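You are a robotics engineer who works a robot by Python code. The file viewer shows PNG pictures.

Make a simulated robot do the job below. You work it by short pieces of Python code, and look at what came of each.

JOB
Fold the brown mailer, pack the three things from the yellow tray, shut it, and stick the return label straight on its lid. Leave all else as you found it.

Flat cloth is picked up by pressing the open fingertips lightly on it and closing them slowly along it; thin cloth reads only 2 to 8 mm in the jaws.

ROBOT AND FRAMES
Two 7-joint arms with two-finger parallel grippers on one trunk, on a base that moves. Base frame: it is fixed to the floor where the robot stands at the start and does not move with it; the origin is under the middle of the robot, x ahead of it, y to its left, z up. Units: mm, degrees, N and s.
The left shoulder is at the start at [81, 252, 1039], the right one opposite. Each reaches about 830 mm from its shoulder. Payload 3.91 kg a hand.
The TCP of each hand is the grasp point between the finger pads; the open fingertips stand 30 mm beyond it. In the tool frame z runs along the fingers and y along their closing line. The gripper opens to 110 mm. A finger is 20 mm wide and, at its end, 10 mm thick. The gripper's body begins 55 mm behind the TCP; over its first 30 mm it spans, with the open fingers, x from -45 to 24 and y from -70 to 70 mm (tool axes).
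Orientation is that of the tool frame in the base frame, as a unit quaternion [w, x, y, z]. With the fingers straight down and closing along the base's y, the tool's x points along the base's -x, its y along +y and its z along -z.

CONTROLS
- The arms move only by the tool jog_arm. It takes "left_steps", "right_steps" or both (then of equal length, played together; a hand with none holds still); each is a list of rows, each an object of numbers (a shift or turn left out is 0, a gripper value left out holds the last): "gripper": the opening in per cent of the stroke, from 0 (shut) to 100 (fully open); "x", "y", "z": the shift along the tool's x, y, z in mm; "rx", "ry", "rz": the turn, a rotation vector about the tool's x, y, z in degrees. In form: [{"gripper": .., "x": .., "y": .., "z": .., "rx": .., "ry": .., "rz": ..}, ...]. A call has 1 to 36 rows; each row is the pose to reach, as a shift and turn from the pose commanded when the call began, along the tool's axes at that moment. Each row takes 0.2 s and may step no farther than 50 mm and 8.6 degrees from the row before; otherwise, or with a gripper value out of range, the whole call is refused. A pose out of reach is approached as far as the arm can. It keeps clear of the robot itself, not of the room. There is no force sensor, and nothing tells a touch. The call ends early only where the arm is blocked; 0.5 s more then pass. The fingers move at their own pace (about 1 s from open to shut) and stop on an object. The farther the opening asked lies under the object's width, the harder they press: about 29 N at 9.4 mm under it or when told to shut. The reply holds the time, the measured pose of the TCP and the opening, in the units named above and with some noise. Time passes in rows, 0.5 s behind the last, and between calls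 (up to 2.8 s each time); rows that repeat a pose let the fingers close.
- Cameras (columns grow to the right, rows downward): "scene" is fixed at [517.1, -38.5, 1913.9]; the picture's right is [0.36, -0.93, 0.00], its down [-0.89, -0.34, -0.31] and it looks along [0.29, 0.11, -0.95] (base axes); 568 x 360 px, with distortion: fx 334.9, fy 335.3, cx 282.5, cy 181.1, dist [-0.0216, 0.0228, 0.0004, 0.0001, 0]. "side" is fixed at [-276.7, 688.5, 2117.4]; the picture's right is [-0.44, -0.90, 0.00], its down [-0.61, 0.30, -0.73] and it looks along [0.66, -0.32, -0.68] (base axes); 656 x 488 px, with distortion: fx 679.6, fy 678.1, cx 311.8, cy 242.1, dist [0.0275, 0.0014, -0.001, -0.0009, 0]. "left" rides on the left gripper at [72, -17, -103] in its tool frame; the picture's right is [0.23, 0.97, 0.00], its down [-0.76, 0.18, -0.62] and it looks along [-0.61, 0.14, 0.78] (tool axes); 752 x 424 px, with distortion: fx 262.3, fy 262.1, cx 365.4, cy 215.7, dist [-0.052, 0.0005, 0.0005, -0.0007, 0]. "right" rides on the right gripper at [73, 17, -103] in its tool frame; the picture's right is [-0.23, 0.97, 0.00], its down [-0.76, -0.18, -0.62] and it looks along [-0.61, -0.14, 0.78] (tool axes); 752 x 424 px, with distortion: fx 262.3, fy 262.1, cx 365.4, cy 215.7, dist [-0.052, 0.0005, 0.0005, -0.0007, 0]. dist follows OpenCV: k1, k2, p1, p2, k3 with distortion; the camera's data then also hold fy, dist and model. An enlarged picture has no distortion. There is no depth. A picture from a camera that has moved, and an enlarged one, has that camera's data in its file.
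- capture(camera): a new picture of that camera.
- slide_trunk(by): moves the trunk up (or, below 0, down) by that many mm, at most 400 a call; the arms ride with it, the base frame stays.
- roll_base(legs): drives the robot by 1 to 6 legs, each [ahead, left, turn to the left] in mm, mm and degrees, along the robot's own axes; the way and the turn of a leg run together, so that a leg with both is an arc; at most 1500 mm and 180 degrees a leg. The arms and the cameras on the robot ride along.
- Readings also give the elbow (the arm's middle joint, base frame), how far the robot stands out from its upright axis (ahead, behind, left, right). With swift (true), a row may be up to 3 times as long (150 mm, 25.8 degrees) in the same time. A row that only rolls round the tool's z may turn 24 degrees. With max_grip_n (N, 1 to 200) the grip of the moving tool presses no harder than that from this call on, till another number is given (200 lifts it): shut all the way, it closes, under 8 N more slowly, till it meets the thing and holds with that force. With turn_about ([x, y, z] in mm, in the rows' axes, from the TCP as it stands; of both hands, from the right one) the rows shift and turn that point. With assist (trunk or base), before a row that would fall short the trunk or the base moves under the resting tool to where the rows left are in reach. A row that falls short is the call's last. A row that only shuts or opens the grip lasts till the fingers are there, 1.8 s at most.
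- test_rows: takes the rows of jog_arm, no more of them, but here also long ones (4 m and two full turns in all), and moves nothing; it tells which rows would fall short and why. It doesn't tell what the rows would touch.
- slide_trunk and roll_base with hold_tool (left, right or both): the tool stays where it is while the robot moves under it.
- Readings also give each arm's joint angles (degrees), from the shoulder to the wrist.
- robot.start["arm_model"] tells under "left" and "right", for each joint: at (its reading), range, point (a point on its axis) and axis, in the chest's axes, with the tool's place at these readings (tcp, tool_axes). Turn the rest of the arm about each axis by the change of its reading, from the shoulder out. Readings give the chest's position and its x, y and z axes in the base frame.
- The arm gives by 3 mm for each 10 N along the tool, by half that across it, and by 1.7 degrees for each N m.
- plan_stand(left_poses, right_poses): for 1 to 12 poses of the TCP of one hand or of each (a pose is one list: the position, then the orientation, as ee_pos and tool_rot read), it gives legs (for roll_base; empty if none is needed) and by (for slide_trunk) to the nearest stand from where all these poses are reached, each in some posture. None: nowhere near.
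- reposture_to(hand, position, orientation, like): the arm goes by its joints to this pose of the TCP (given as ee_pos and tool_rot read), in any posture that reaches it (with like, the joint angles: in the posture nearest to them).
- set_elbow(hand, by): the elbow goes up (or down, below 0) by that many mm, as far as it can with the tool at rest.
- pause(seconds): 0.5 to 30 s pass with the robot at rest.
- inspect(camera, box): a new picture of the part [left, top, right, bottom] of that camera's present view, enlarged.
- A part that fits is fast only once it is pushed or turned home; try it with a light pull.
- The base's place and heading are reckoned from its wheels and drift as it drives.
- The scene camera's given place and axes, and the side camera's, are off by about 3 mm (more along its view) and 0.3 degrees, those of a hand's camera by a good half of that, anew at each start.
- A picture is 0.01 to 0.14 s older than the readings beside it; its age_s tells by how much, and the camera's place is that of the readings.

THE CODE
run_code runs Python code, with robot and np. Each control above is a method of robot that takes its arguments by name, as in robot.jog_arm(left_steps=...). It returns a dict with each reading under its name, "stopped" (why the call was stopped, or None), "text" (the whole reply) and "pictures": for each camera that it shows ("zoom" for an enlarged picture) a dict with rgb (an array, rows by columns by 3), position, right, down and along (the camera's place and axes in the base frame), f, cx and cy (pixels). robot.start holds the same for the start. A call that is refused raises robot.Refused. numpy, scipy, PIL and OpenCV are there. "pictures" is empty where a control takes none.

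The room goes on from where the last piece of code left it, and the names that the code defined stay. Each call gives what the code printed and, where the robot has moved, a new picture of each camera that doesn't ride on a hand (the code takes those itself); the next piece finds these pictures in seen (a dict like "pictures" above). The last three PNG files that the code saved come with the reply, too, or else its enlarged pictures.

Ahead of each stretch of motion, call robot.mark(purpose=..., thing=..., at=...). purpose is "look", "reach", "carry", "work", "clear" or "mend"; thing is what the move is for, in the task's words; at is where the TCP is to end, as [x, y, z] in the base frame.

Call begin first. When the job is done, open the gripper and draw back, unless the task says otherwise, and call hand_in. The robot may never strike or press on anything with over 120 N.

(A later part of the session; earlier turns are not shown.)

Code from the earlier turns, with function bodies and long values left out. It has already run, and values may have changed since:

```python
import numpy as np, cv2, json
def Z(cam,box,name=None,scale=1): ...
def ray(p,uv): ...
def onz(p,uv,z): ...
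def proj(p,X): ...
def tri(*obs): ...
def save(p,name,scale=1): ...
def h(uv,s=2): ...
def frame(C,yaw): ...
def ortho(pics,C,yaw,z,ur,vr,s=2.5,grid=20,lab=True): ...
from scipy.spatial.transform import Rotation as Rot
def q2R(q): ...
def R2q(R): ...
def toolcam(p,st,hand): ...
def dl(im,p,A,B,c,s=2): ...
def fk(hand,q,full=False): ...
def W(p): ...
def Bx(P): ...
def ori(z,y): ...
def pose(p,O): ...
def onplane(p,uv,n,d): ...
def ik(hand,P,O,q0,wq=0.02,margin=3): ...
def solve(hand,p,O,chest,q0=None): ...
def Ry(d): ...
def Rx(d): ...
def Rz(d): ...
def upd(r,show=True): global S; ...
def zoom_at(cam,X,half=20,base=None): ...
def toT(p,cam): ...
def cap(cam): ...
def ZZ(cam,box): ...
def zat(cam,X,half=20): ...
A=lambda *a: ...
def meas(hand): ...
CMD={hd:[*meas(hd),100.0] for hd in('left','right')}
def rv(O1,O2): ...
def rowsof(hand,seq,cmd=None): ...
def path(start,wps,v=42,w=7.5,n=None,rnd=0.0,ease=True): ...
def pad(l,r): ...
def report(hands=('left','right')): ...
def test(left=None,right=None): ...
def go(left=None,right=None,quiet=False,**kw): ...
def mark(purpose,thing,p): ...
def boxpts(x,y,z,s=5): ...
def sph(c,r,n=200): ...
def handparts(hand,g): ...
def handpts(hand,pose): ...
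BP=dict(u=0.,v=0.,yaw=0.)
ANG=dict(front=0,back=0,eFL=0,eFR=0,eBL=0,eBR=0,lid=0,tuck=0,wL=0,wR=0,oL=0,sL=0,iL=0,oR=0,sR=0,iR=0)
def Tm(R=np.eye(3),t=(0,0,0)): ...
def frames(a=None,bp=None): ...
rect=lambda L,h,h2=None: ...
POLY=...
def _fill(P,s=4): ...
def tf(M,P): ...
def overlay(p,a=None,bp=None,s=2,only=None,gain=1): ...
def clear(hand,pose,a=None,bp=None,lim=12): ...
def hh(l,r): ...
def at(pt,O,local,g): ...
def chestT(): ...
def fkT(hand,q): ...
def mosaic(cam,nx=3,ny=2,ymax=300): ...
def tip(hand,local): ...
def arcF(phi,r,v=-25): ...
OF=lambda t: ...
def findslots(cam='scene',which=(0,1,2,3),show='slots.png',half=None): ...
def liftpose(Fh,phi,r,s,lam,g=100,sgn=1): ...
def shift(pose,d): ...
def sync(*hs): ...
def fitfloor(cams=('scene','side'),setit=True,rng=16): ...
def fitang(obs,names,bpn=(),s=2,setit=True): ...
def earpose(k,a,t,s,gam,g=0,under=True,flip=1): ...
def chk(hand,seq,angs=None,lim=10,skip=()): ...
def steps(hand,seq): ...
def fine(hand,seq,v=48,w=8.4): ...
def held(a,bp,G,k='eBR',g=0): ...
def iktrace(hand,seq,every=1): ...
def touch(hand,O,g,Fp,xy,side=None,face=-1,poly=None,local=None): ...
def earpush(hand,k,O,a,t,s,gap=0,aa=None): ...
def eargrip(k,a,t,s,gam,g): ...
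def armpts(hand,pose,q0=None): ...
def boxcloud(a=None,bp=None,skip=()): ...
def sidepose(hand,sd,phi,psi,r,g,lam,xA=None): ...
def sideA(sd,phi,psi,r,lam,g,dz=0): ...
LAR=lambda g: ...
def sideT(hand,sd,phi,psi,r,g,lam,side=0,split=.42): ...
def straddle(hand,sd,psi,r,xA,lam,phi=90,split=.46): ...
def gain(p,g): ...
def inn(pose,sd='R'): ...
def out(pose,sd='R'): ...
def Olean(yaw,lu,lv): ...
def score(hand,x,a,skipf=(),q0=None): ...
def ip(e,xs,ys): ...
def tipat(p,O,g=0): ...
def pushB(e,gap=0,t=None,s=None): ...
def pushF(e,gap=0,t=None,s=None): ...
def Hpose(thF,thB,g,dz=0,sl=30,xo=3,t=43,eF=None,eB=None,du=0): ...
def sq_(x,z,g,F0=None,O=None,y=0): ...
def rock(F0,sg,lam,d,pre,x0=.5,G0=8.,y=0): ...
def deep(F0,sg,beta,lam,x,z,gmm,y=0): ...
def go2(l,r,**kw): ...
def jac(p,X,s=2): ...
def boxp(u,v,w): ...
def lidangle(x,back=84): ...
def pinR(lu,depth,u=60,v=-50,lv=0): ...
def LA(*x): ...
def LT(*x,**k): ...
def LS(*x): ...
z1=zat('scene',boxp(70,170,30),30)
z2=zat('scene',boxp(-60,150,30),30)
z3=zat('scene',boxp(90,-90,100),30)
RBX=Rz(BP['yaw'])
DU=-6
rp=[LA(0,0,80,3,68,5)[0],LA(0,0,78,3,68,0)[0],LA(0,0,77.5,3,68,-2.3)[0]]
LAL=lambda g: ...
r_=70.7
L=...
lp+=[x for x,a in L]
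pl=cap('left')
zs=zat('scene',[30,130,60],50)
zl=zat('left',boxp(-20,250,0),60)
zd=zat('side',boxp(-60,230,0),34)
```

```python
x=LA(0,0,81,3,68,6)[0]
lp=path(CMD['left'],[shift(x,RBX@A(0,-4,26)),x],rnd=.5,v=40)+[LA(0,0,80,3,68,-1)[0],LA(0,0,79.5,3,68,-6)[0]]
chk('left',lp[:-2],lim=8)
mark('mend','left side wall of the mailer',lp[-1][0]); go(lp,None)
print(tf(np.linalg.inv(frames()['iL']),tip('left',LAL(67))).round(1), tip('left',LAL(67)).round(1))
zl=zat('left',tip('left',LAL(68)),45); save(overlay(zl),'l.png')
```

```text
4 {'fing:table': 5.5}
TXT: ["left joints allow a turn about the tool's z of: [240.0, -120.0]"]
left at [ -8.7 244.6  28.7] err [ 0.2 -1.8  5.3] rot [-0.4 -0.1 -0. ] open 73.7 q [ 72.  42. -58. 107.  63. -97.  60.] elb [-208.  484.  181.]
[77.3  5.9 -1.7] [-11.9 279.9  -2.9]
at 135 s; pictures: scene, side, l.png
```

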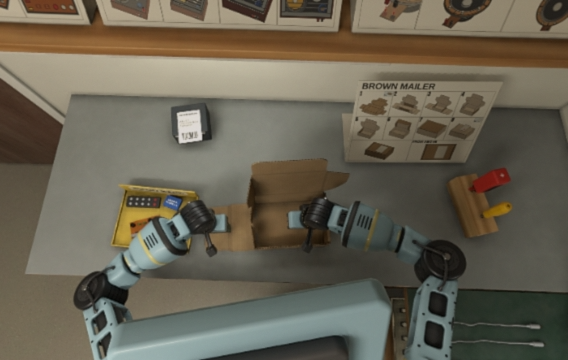

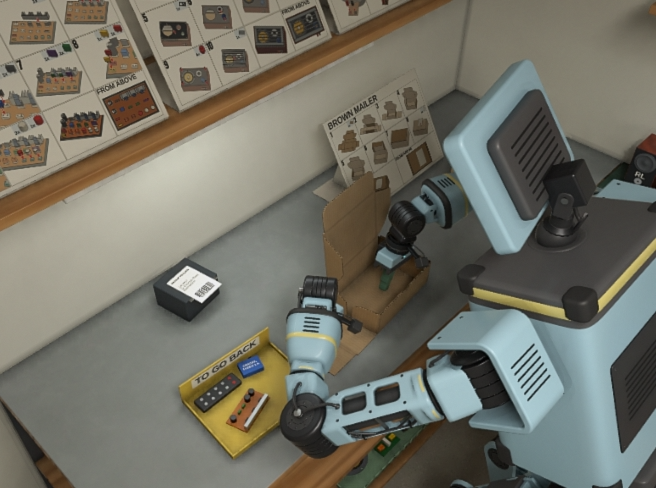

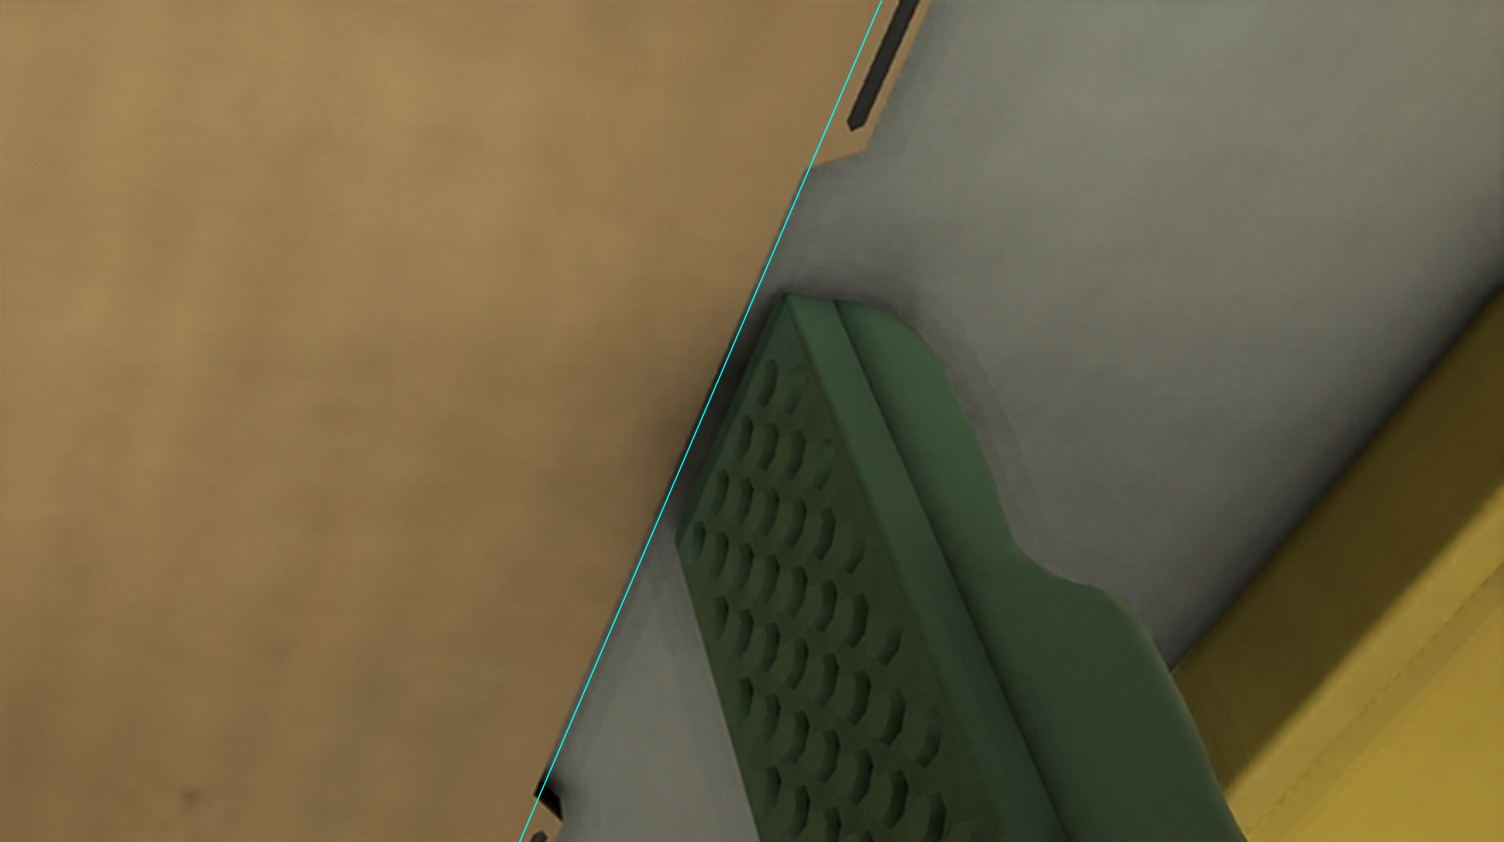

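```python
r_=71.5
lp=[LA(0,0,75,3,68,-4.5)[0],LA(0,0,r_,3,68,-4)[0],LA(0,0,r_,3,68,-3.2)[0],LA(0,0,r_,3,68,-2.4)[0],LA(0,0,r_,3,68,-1.2)[0]]
L=[LA(*x) for x in((.2,.8,r_,3,68,-.8),(.6,2.5,r_,3,68,-.5),(1.6,5.5,r_,3,68),(4,11,r_,3,68))]
lp+=[x for x,a in L]; print(steps('left',lp))
mark('work','left side wall of the mailer',lp[-1][0]); go(lp,None)
ANG.update(L[-1][1])
pl=cap('left'); save(overlay(pl,gain=1.3),'l.png')
zl=zat('left',tip('left',LAL(68)),45); save(overlay(zl),'zl.png')
```

```text
('max step', np.float64(13.7), np.float64(0.0))
TXT: ["left joints allow a turn about the tool's z of: [240.0, -120.0]"]
left at [ -7.8 238.5  56.7] err [0.2 2.4 2.2] rot [-0.8  0.  -0.1] open 74.7 q [  74.   42.  -57.  108.   65. -101.   62.] elb [-196.  483.  192.]
at 137 s; pictures: scene, side, l.png, zl.png
```

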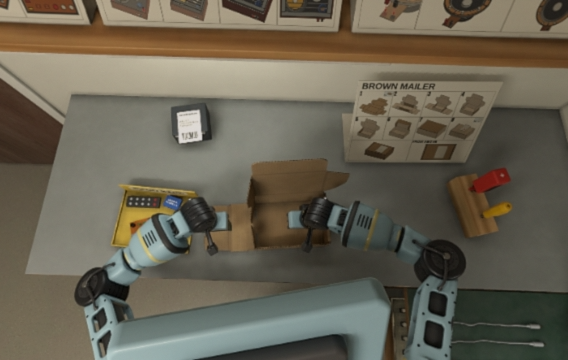

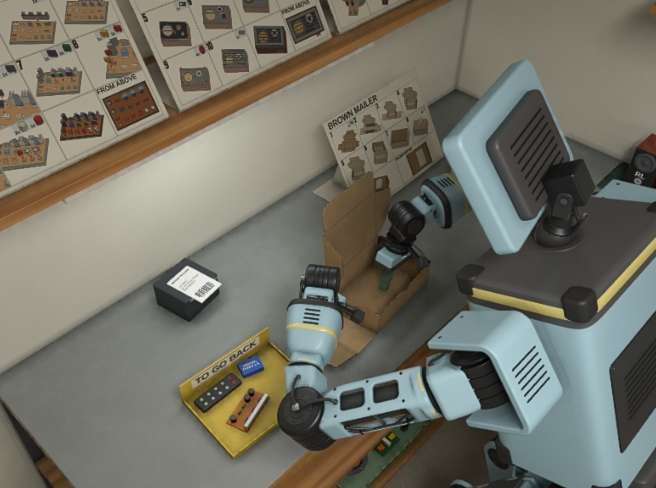

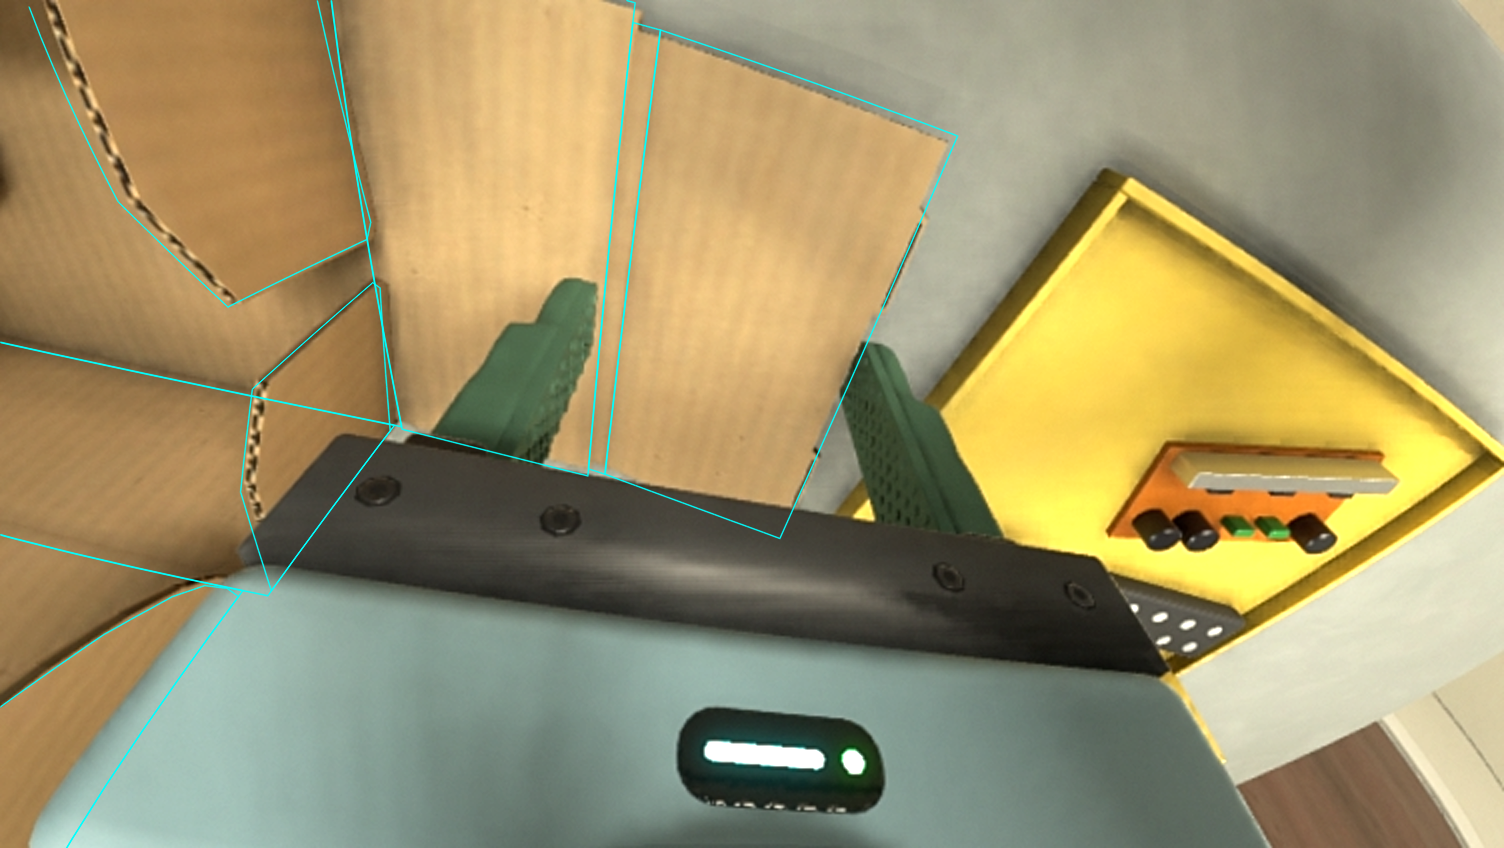

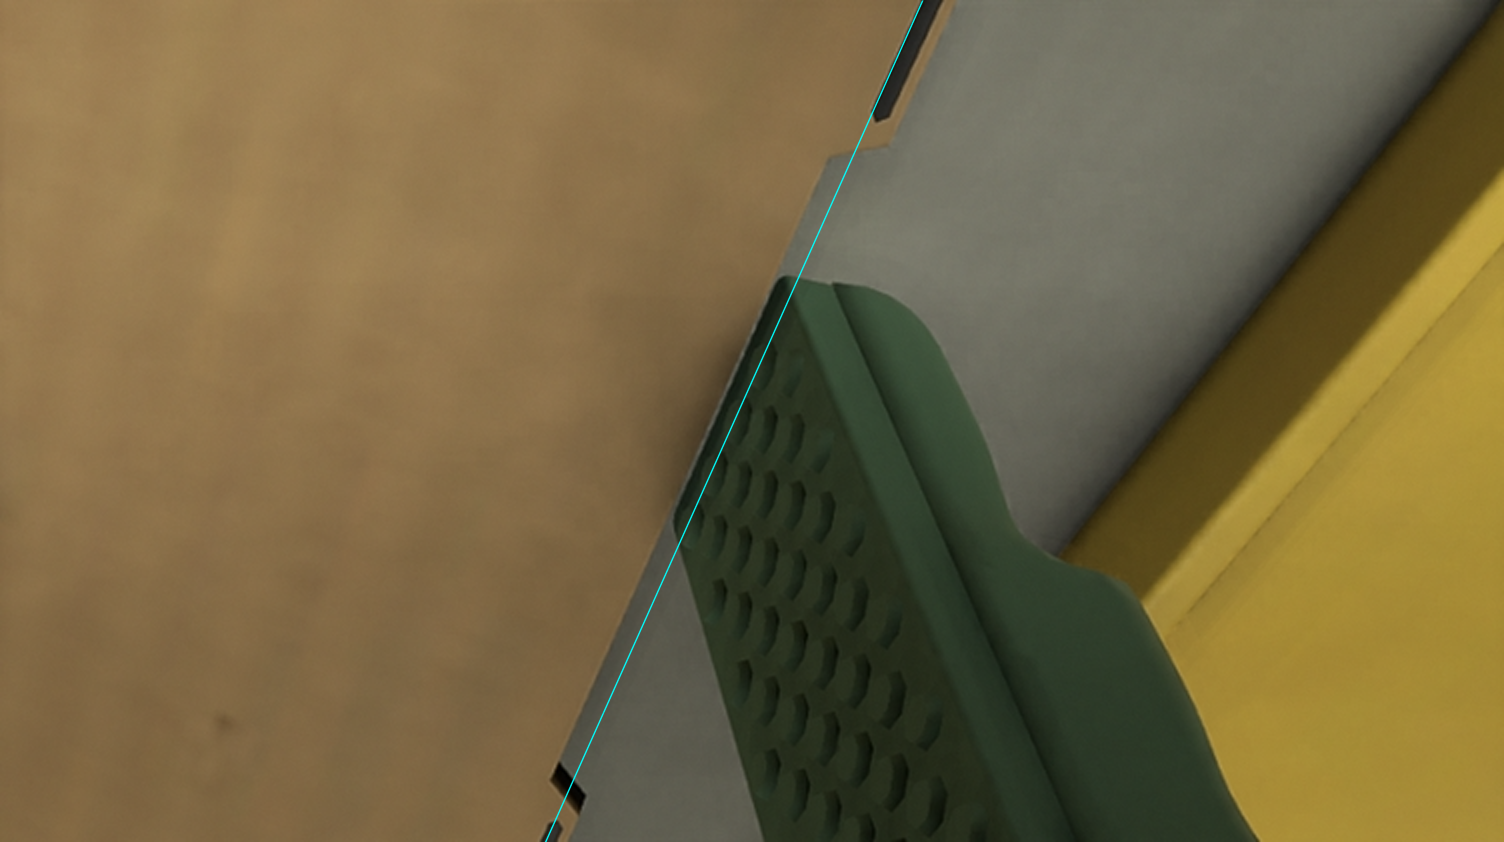

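```python
L=[LA(*x) for x in((9,17,71,5,68),(16,22,71,9,68),(24,25,71,14,68),(32,28,70.5,19,68),(38,29,66,23,66),(46,30,59,26,62),(55,32,55,28,58),(63,35,54,30,52))]
lp=[x for x,a in L]; print(steps('left',lp)); chk('left',lp,[a for x,a in L],15,('fing:iL',))
mark('work','left side wall of the mailer',lp[-1][0]); go(lp,None); report(['right'])
ANG.update(L[-1][1])
pl=cap('left'); save(overlay(pl,gain=1.3),'l.png')
zs=zat('scene',[30,130,90],50); save(overlay(zs,gain=1.4),'zs.png'); pr=cap('right'); save(overlay(pr,gain=1.3),'r.png')
```

```text
('max step', np.float64(26.5), np.float64(5.0))
TXT: ["left joints allow a turn about the tool's z of: [240.0, -110.0]"]
left at [  2.6 136.5 169.9] err [ 1.4 -2.5  1.3] rot [-0.2  0.3 -0.2] open 57.2 q [ 77.  34. -45. 110.  80. -92.  67.] elb [-173.  450.  192.]
right at [ 18.5 -23.3  29.8] err [-0.4  1.5  7.7] rot [-0.   0.2 -0.1] open 0.2 q [101.  26. -96.  96.  80. -66.  64.] elb [-117. -348.  275.]
at 139 s; pictures: scene, side, l.png, zs.png, r.png
```

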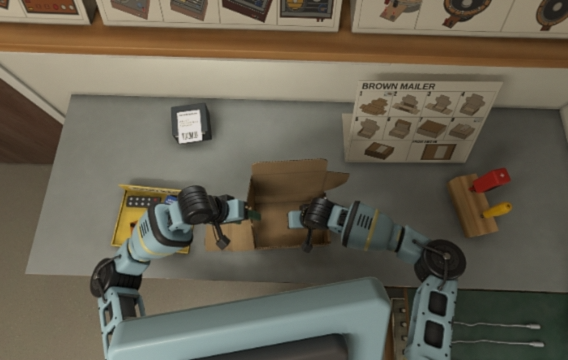

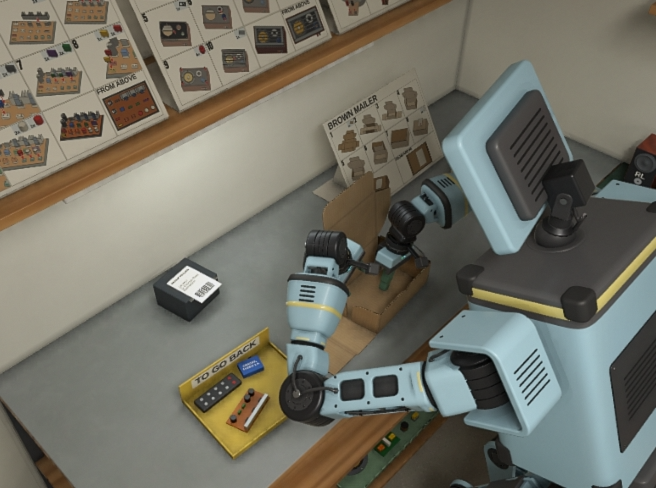

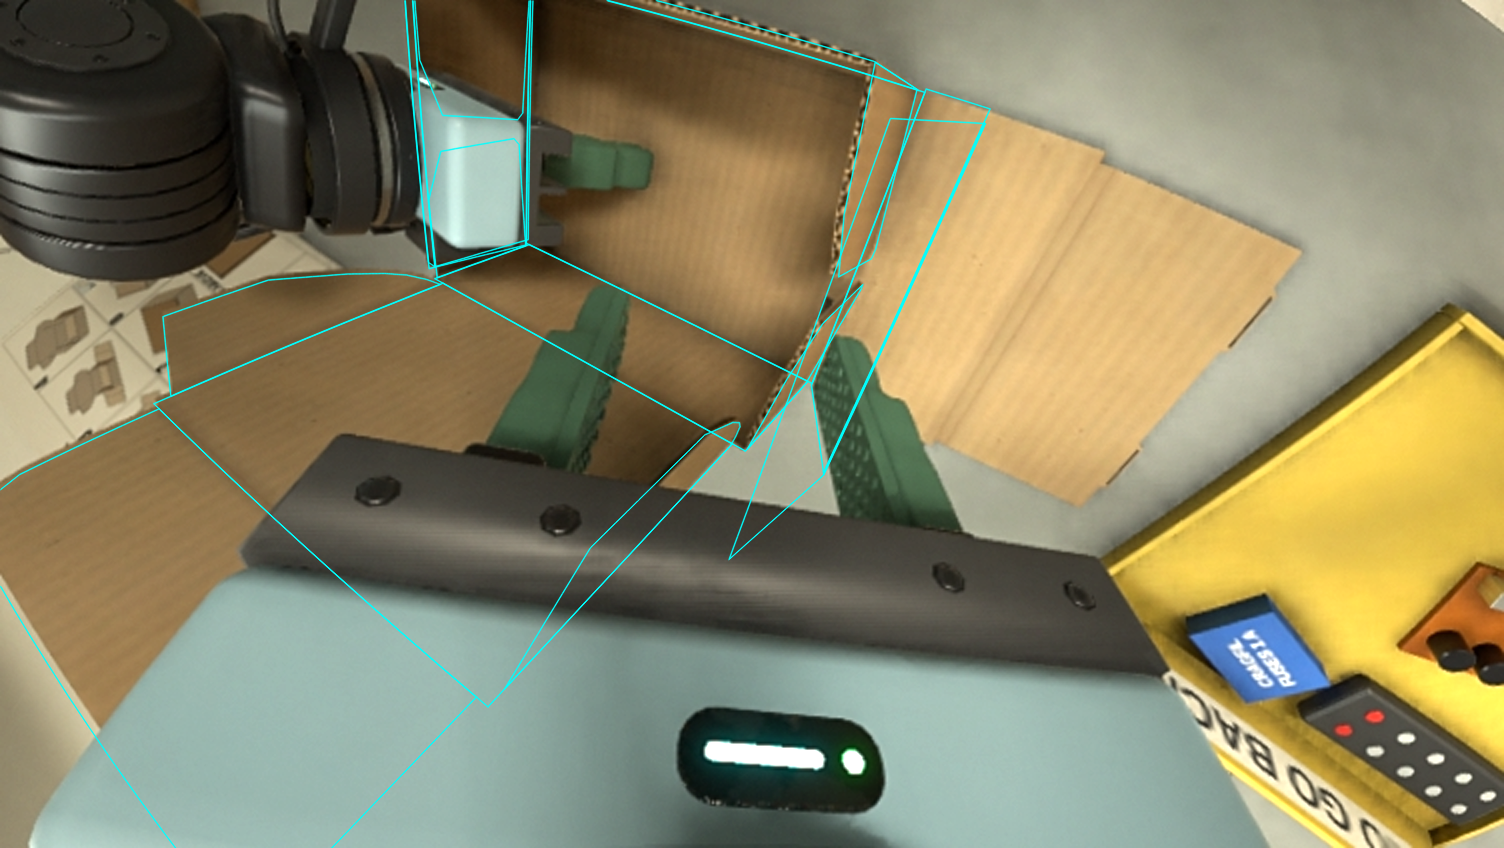

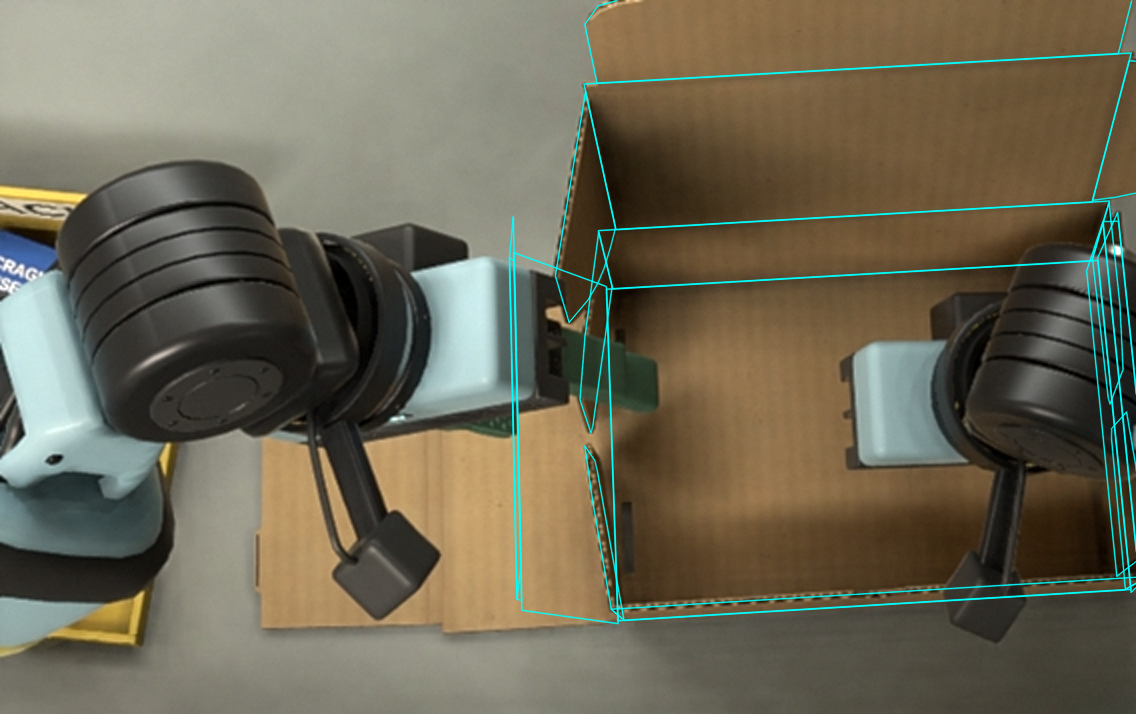

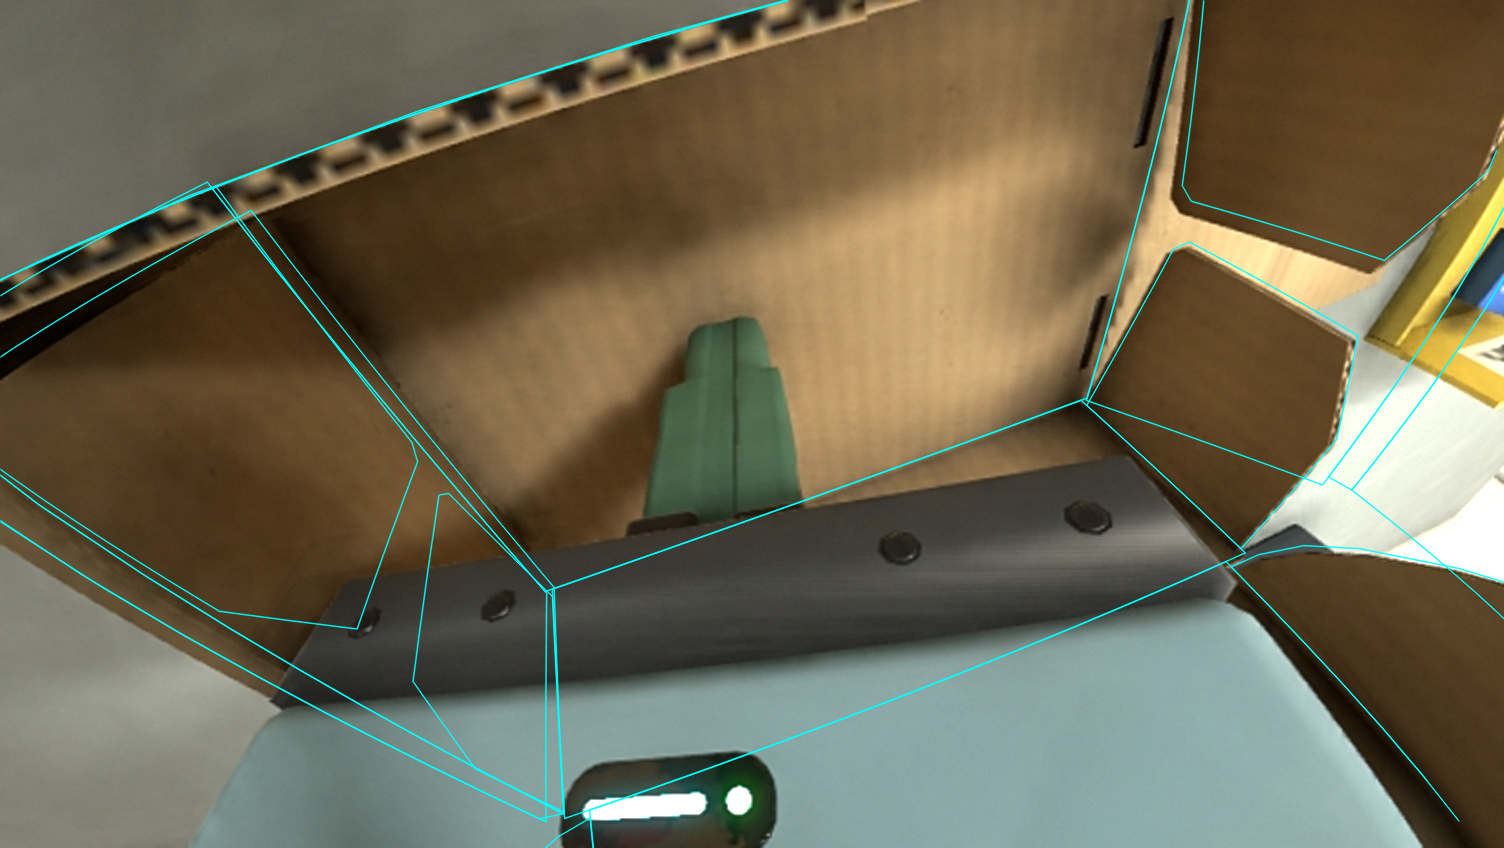

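```python
ANG.update(oL=0,sL=0,iL=0)
zd=zat('side',boxp(-70,260,0),10); save(overlay(zd,gain=1.3),'zd.png')
zl=zat('left',boxp(0,250,0),70); save(overlay(zl),'l.png')
```

```text
at 139 s; pictures: zd.png, l.png
```

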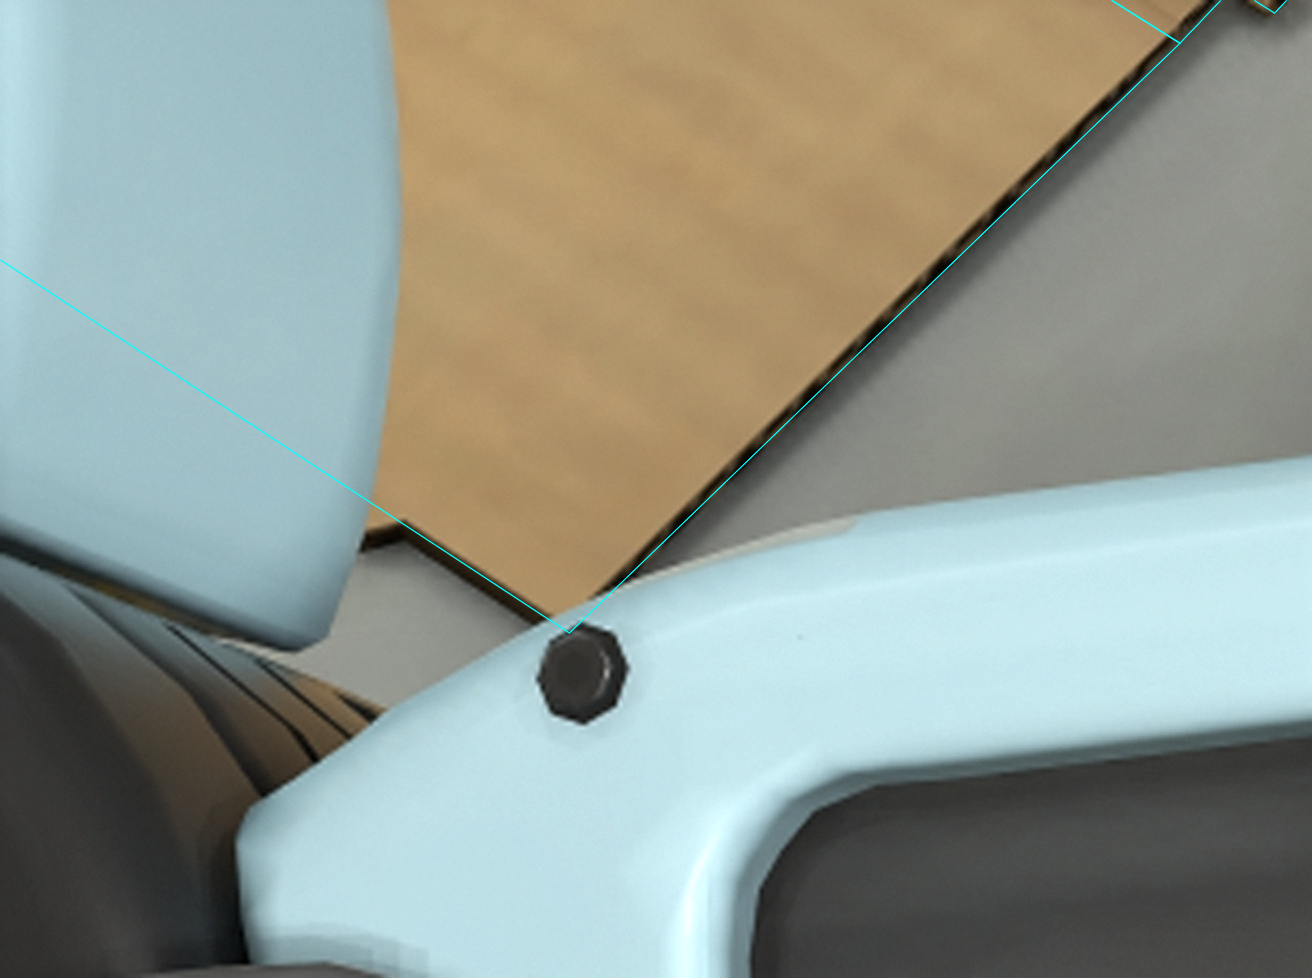

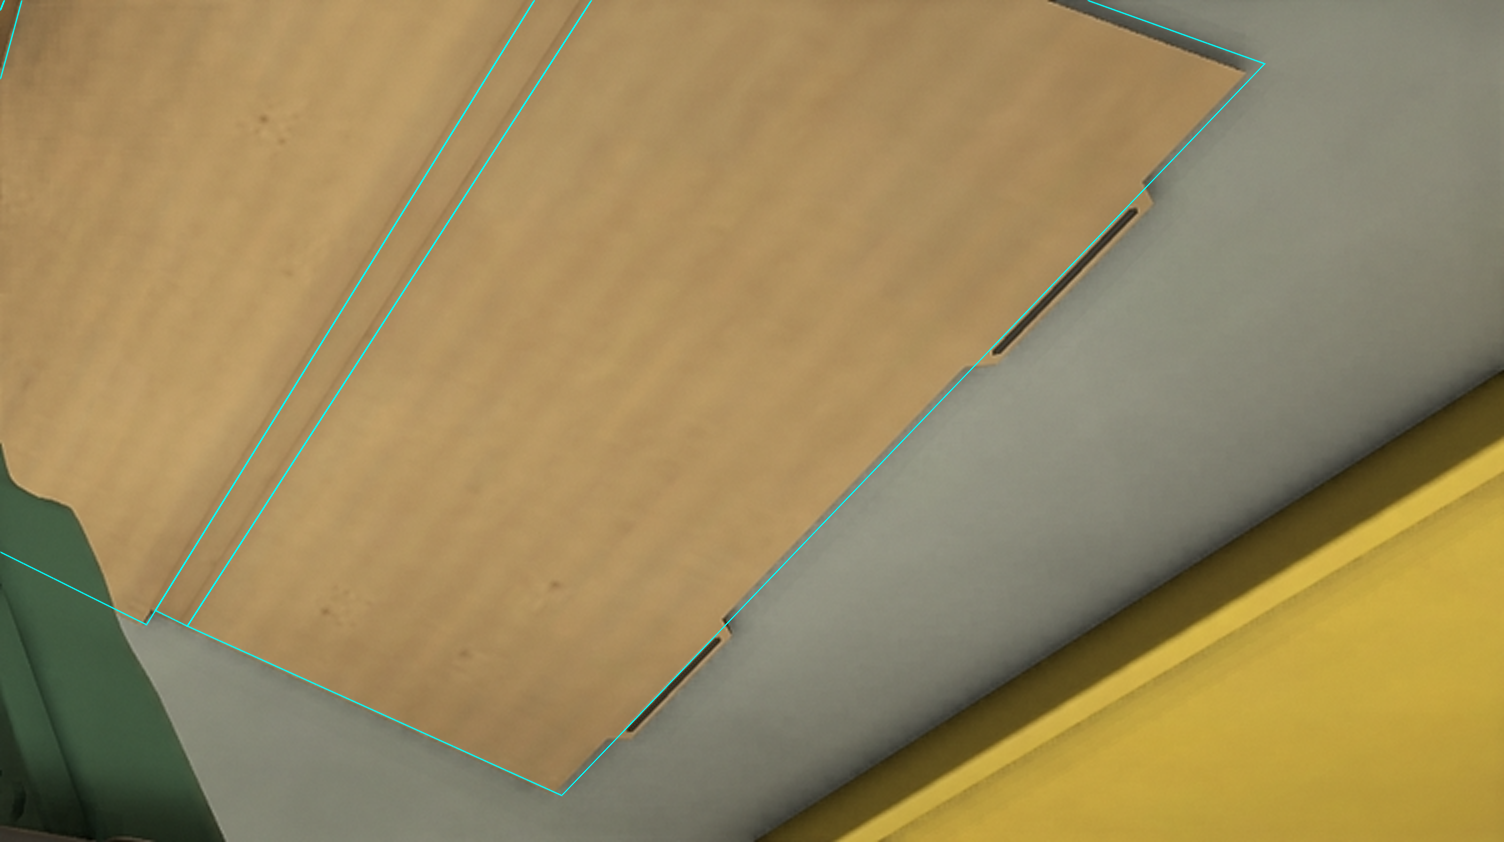

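```python
zs=zat('scene',[10,330,0],40); save(zs,'zs.png',2)
FR0=frames({'oR':0})['oR']; FR0i=np.linalg.inv(FR0)
def rotabout(pose,P,axis,deg):
    R=Rot.from_rotvec(np.array(axis)/np.linalg.norm(axis)*np.radians(deg)).as_matrix()
    return (P+R@(pose[0]-P),R@pose[1],pose[2])
def LC(phi,psi,r,lam,beta=0):
    a={'oL':phi,'sL':psi*.32,'iL':psi*.68}; F_=frames(a)['iL']; F0=frames({'oL':0})['oL']; l=np.radians(lam)
    O=RBX@Ry(-beta)@RBX.T@F0[:3,:3]@ori([-np.sin(l),0,-np.cos(l)],A(np.cos(l),0,-np.sin(l)))
    return touch('left',O,0,F_,(r,-DU),poly=POLY['iL']),a
FL0=frames({'oL':0})['oL']; FL0i=np.linalg.inv(FL0)
l0=tipat(boxp(DU,115.6+84.5+88,10),LC(0,0,60,35)[0][1])
RL=[(7,12,62,35),(15,18,58,36),(25,24,55,38),(36,28,53,40),(48,31,52,40),(60,34,51,40),(72,39,50,38),(82,45,49,34),(88,53,48,29),(90,62,47,24),(90,72,46,19),(90,82,46,15),(90,92,46,12)]
L=[LC(*x) for x in RL]
for x,(p,a) in zip(RL,L): print(x,tf(FL0i,p[0]+p[1]@A(0,0,30)).round(),{k:v for k,v in clear('left',p,a,lim=14).items() if k!='fing:iL'})
iktrace('left',[l0]+[p for p,a in L],3)
rd=deep(FR0,-1,26,0,-3.5,11,0,8); print(hh([p for p,a in L],[rd]))
```

```text
(7, 12, 62, 35) [149.   6.  10.] {'fing:table': 6.0}
(15, 18, 58, 36) [139.   6.  40.] {}
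(25, 24, 55, 38) [121.   6.  70.] {}
(36, 28, 53, 40) [101.   6.  93.] {}
(48, 31, 52, 40) [ 75.   6. 113.] {}
(60, 34, 51, 40) [ 46.   6. 125.] {}
(72, 39, 50, 38) [ 13.   6. 130.] {}
(82, 45, 49, 34) [-16.   6. 126.] {}
(88, 53, 48, 29) [-35.   6. 117.] {'body:wL': 7.9}
(90, 62, 47, 24) [-43.   6. 108.] {'body:wL': 1.9}
(90, 72, 46, 19) [-46.   6. 100.] {'body:wL': 1.5}
(90, 82, 46, 15) [-48.   6.  93.] {'body:wL': 1.6}
(90, 92, 46, 12) [-50.   6.  86.] {'body:wL': 2.2}
   0 [ 49.  55. -31. 103.  89. -76.  32.] 0.0 [-306.  543.  172.]
   3 [ 58.  54. -36. 109.  91. -77.  43.] 0.0 [-277.  537.  186.]
   6 [ 70.  47. -43. 112.  90. -77.  56.] 0.0 [-226.  509.  197.]
   9 [ 86.  35. -61. 108.  81. -80.  71.] 0.0 [-155.  446.  224.]
   12 [ 98.  28. -78. 102.  81. -83.  78.] 0.0 [-119.  409.  270.]
   13 [101.  27. -82. 101.  82. -83.  79.] 0.0 [-113.  400.  281.]
[324. 309. 289. 268. 242. 213. 180. 151. 132. 123. 117. 105.  96.]
at 139 s; pictures: zs.png
```

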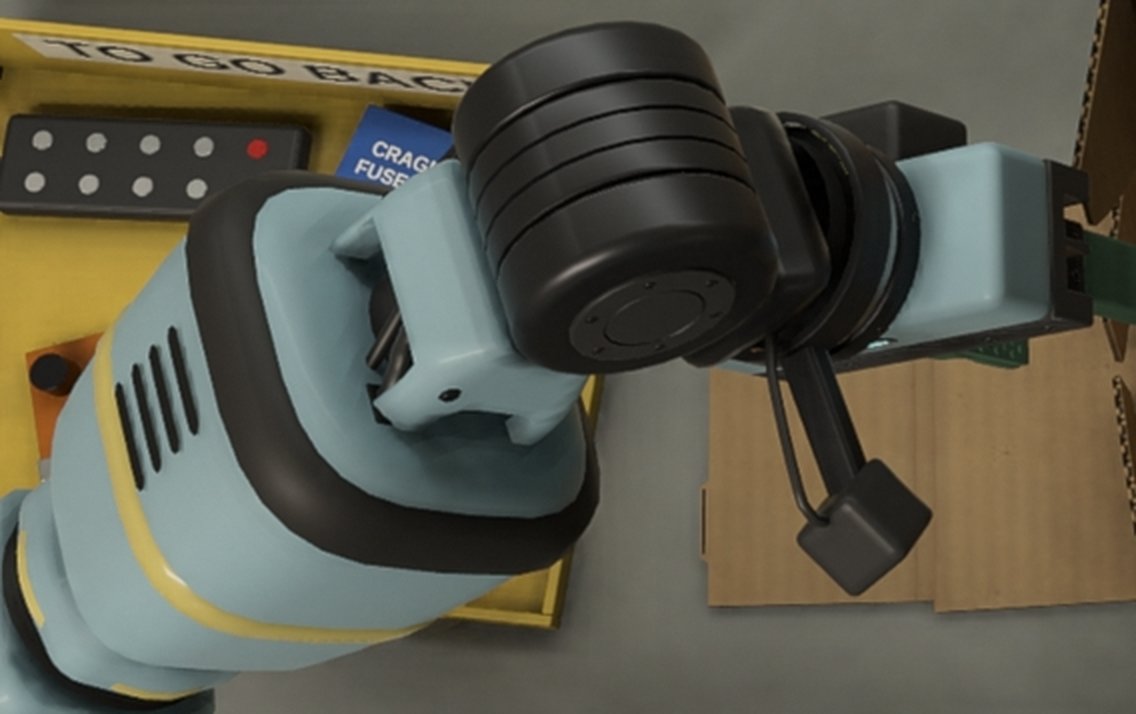

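```python
c=(meas('right')[0],meas('right')[1],0); sync('left')
CMD['right'][0]=CMD['right'][0]+A(0,1,0)
w1=tipat(boxp(0,-30,50),Olean(0,-9,-10),8); w2=tipat(boxp(-10,-60,98),Olean(0,-16,-5),26); w3=deep(FR0,-1,23,0,-3.5,96,32,-22); w4=deep(FR0,-1,26,0,-3.5,24,28,3)
rp=path(CMD['right'],[w1,w2,w3,w4],rnd=.4,v=38)
chk('right',rp[1:],lim=7)
rp+=[deep(FR0,-1,26,0,-3.5,16,14,7),deep(FR0,-1,26,0,-3.5,11,0,8),deep(FR0,-1,26,0,-3.5,10,0,8),deep(FR0,-1,26,0,-3.5,10,0,8)]
RD=rp[-1]; PIV=tf(FR0,[1.25,0,-1.25]); UAX=RBX[:,0]
rp+=[rotabout(RD,PIV,UAX,d) for d in(2,4.5,6)]
lp=path(CMD['left'],[shift(l0,RBX@A(0,0,34)),l0],rnd=.6,v=30)
print(len(rp),len(lp),steps('right',rp),steps('left',lp))
mark('mend','right wall and left side of the mailer',rp[-1][0]); go(lp,rp,max_grip_n=15)
pl=cap('left'); save(gain(pl,1.3),'l.png',2)
zd=zat('side',boxp(-10,60,30),90); save(overlay(zd,bp={'rx':6,'w':12.2,'v':BP['v']-.6},gain=1.3),'zd.png')
```

```text
15 10 ('max step', np.float64(36.4), np.float64(6.0)) ('max step', np.float64(27.2), np.float64(0.7))
TXT: ["left joints allow a turn about the tool's z of: [200.0, -140.0]", "right joints allow a turn about the tool's z of: [170.0, -280.0]"]
left at [-13.3 307.9  33.7] err [ 1.3  0.2 -0.9] rot [ 0.4  0.  -0.1] open 0.9 q [ 50.  56. -34. 103.  90. -74.  32.] elb [-302.  547.  180.]
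right at [  25.4 -112.1   38.6] err [-0.  -0.2  2.6] rot [ 0.2  0.1 -0.1] open 9.4 q [ 103.   40. -102.  114.   49.  -64.   81.] elb [-156. -416.  289.]
at 143 s; pictures: scene, side, l.png, zd.png
```

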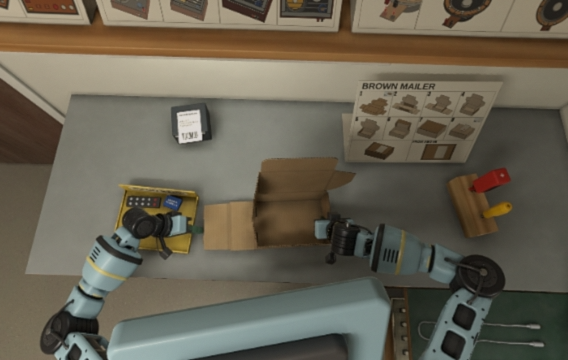

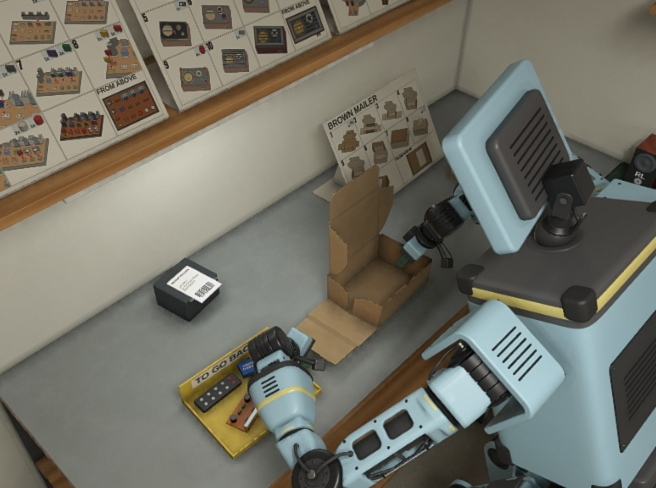

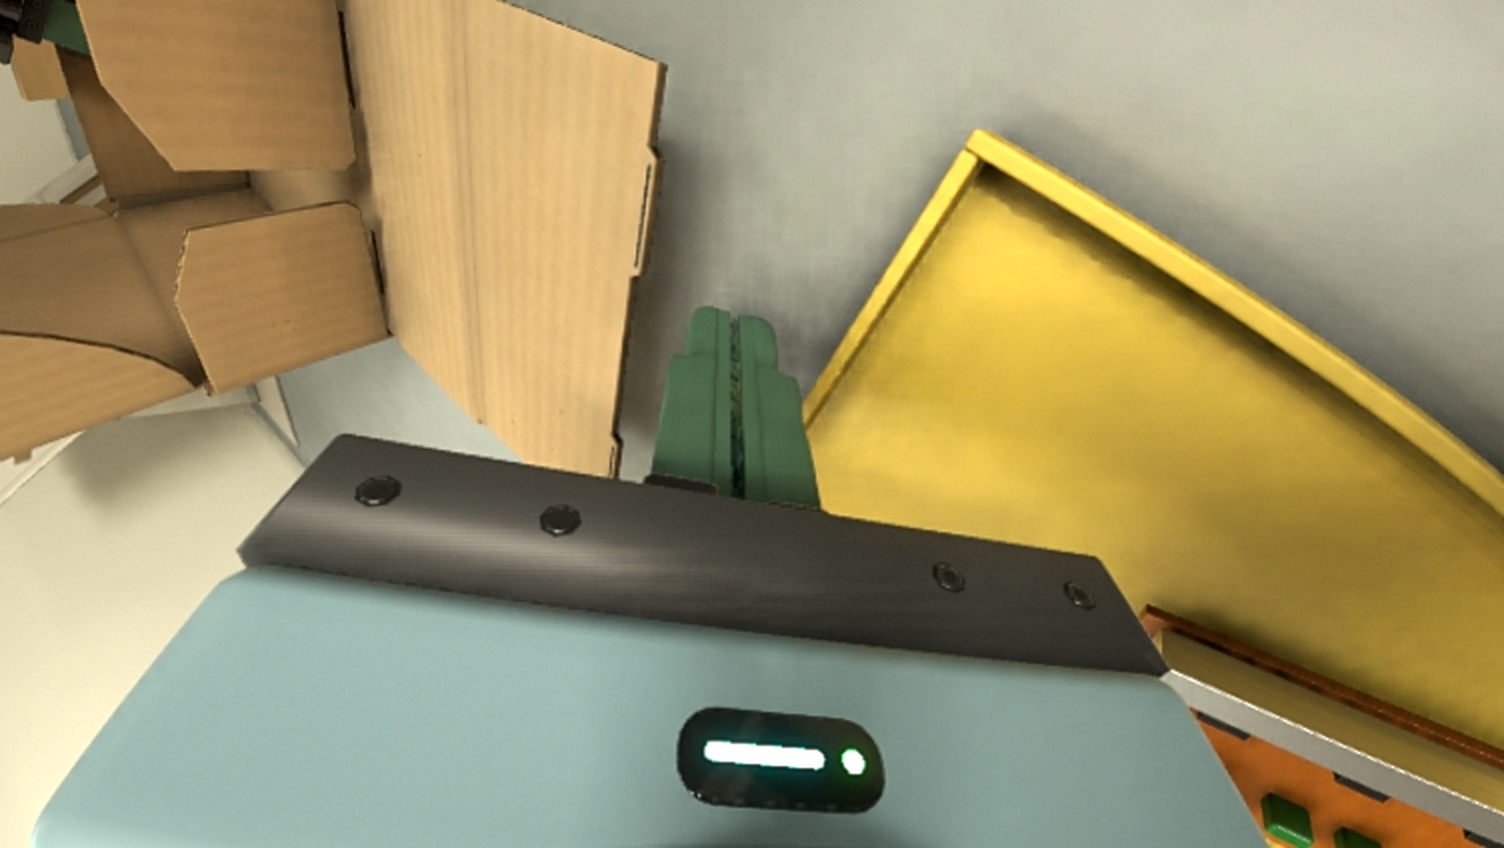

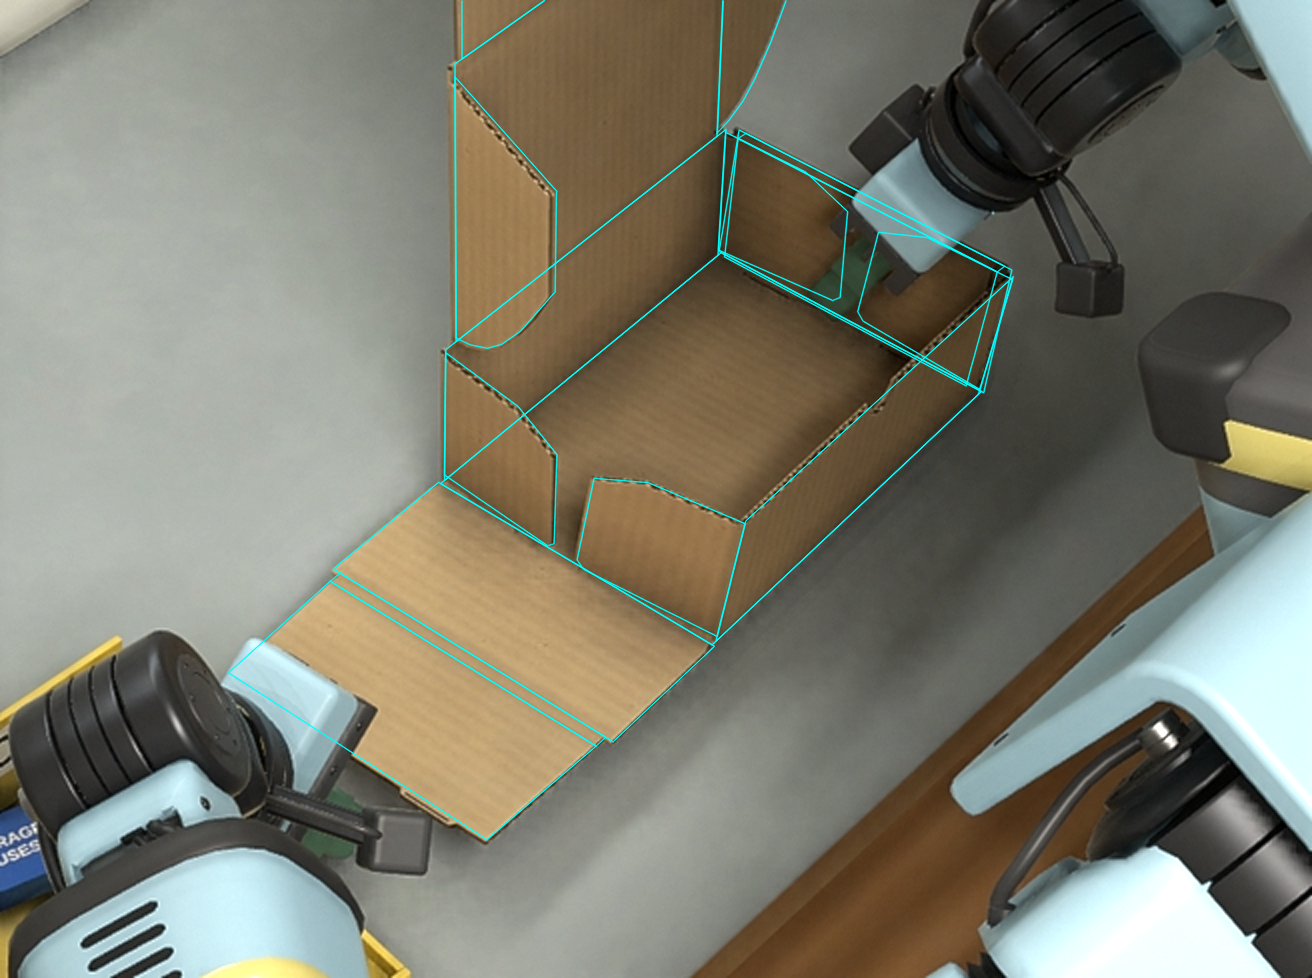

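```python
sync('left'); O35=l0[1]
def tl(x,z,O=O35): return tipat(tf(FL0,[x,-DU,z]),O)
L=[LC(*x) for x in((10,14,60,35),(16,19,57,37),(25,24,54,39),(36,28,52,40),(48,31,51,40),(59,34,51,40))]
lp=[tl(160,12),tl(151,13),tl(149,14),tl(148,16)]+[p for p,a in L]
RDp=deep(FR0,-1,26,0,-3.5,6,0,8)
rp=[rotabout(RD,PIV,UAX,d) for d in(6,6,4,2)]+[RD,RDp]
print(steps('left',lp),[tf(FL0i,p[0]+p[1]@A(0,0,30)).round().tolist() for p in lp[3:6]])
mark('work','left side wall of the mailer',lp[-1][0]); go(lp,rp,max_grip_n=22)
ANG.update(L[-1][1])
pl=cap('left'); save(overlay(pl,gain=1.3),'l.png')
zs=zat('scene',[30,110,90],50); save(overlay(zs,gain=1.4),'zs.png'); pr=cap('right'); save(overlay(pr,gain=1.3),'r.png')
```

```text
('max step', np.float64(31.7), np.float64(2.0)) [[148.0, 6.0, 16.0], [146.0, 6.0, 21.0], [138.0, 6.0, 43.0]]
TXT: ["left joints allow a turn about the tool's z of: [220.0, -120.0]", "right joints allow a turn about the tool's z of: [170.0, -280.0]"]
left at [ -5.7 187.6 144.7] err [-2.5  1.6 -1.4] rot [-0.4  0.   0.3] open 0.8 q [ 66.  45. -38. 113.  87. -81.  56.] elb [-226.  502.  180.]
right at [  25.5 -110.2   37.4] err [ 0.4 -2.3  5.7] rot [ 0.2  0.2 -0.1] open 9.4 q [ 105.   37. -105.  113.   49.  -70.   82.] elb [-140. -400.  295.]
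at 145 s; pictures: scene, side, l.png, zs.png, r.png
```

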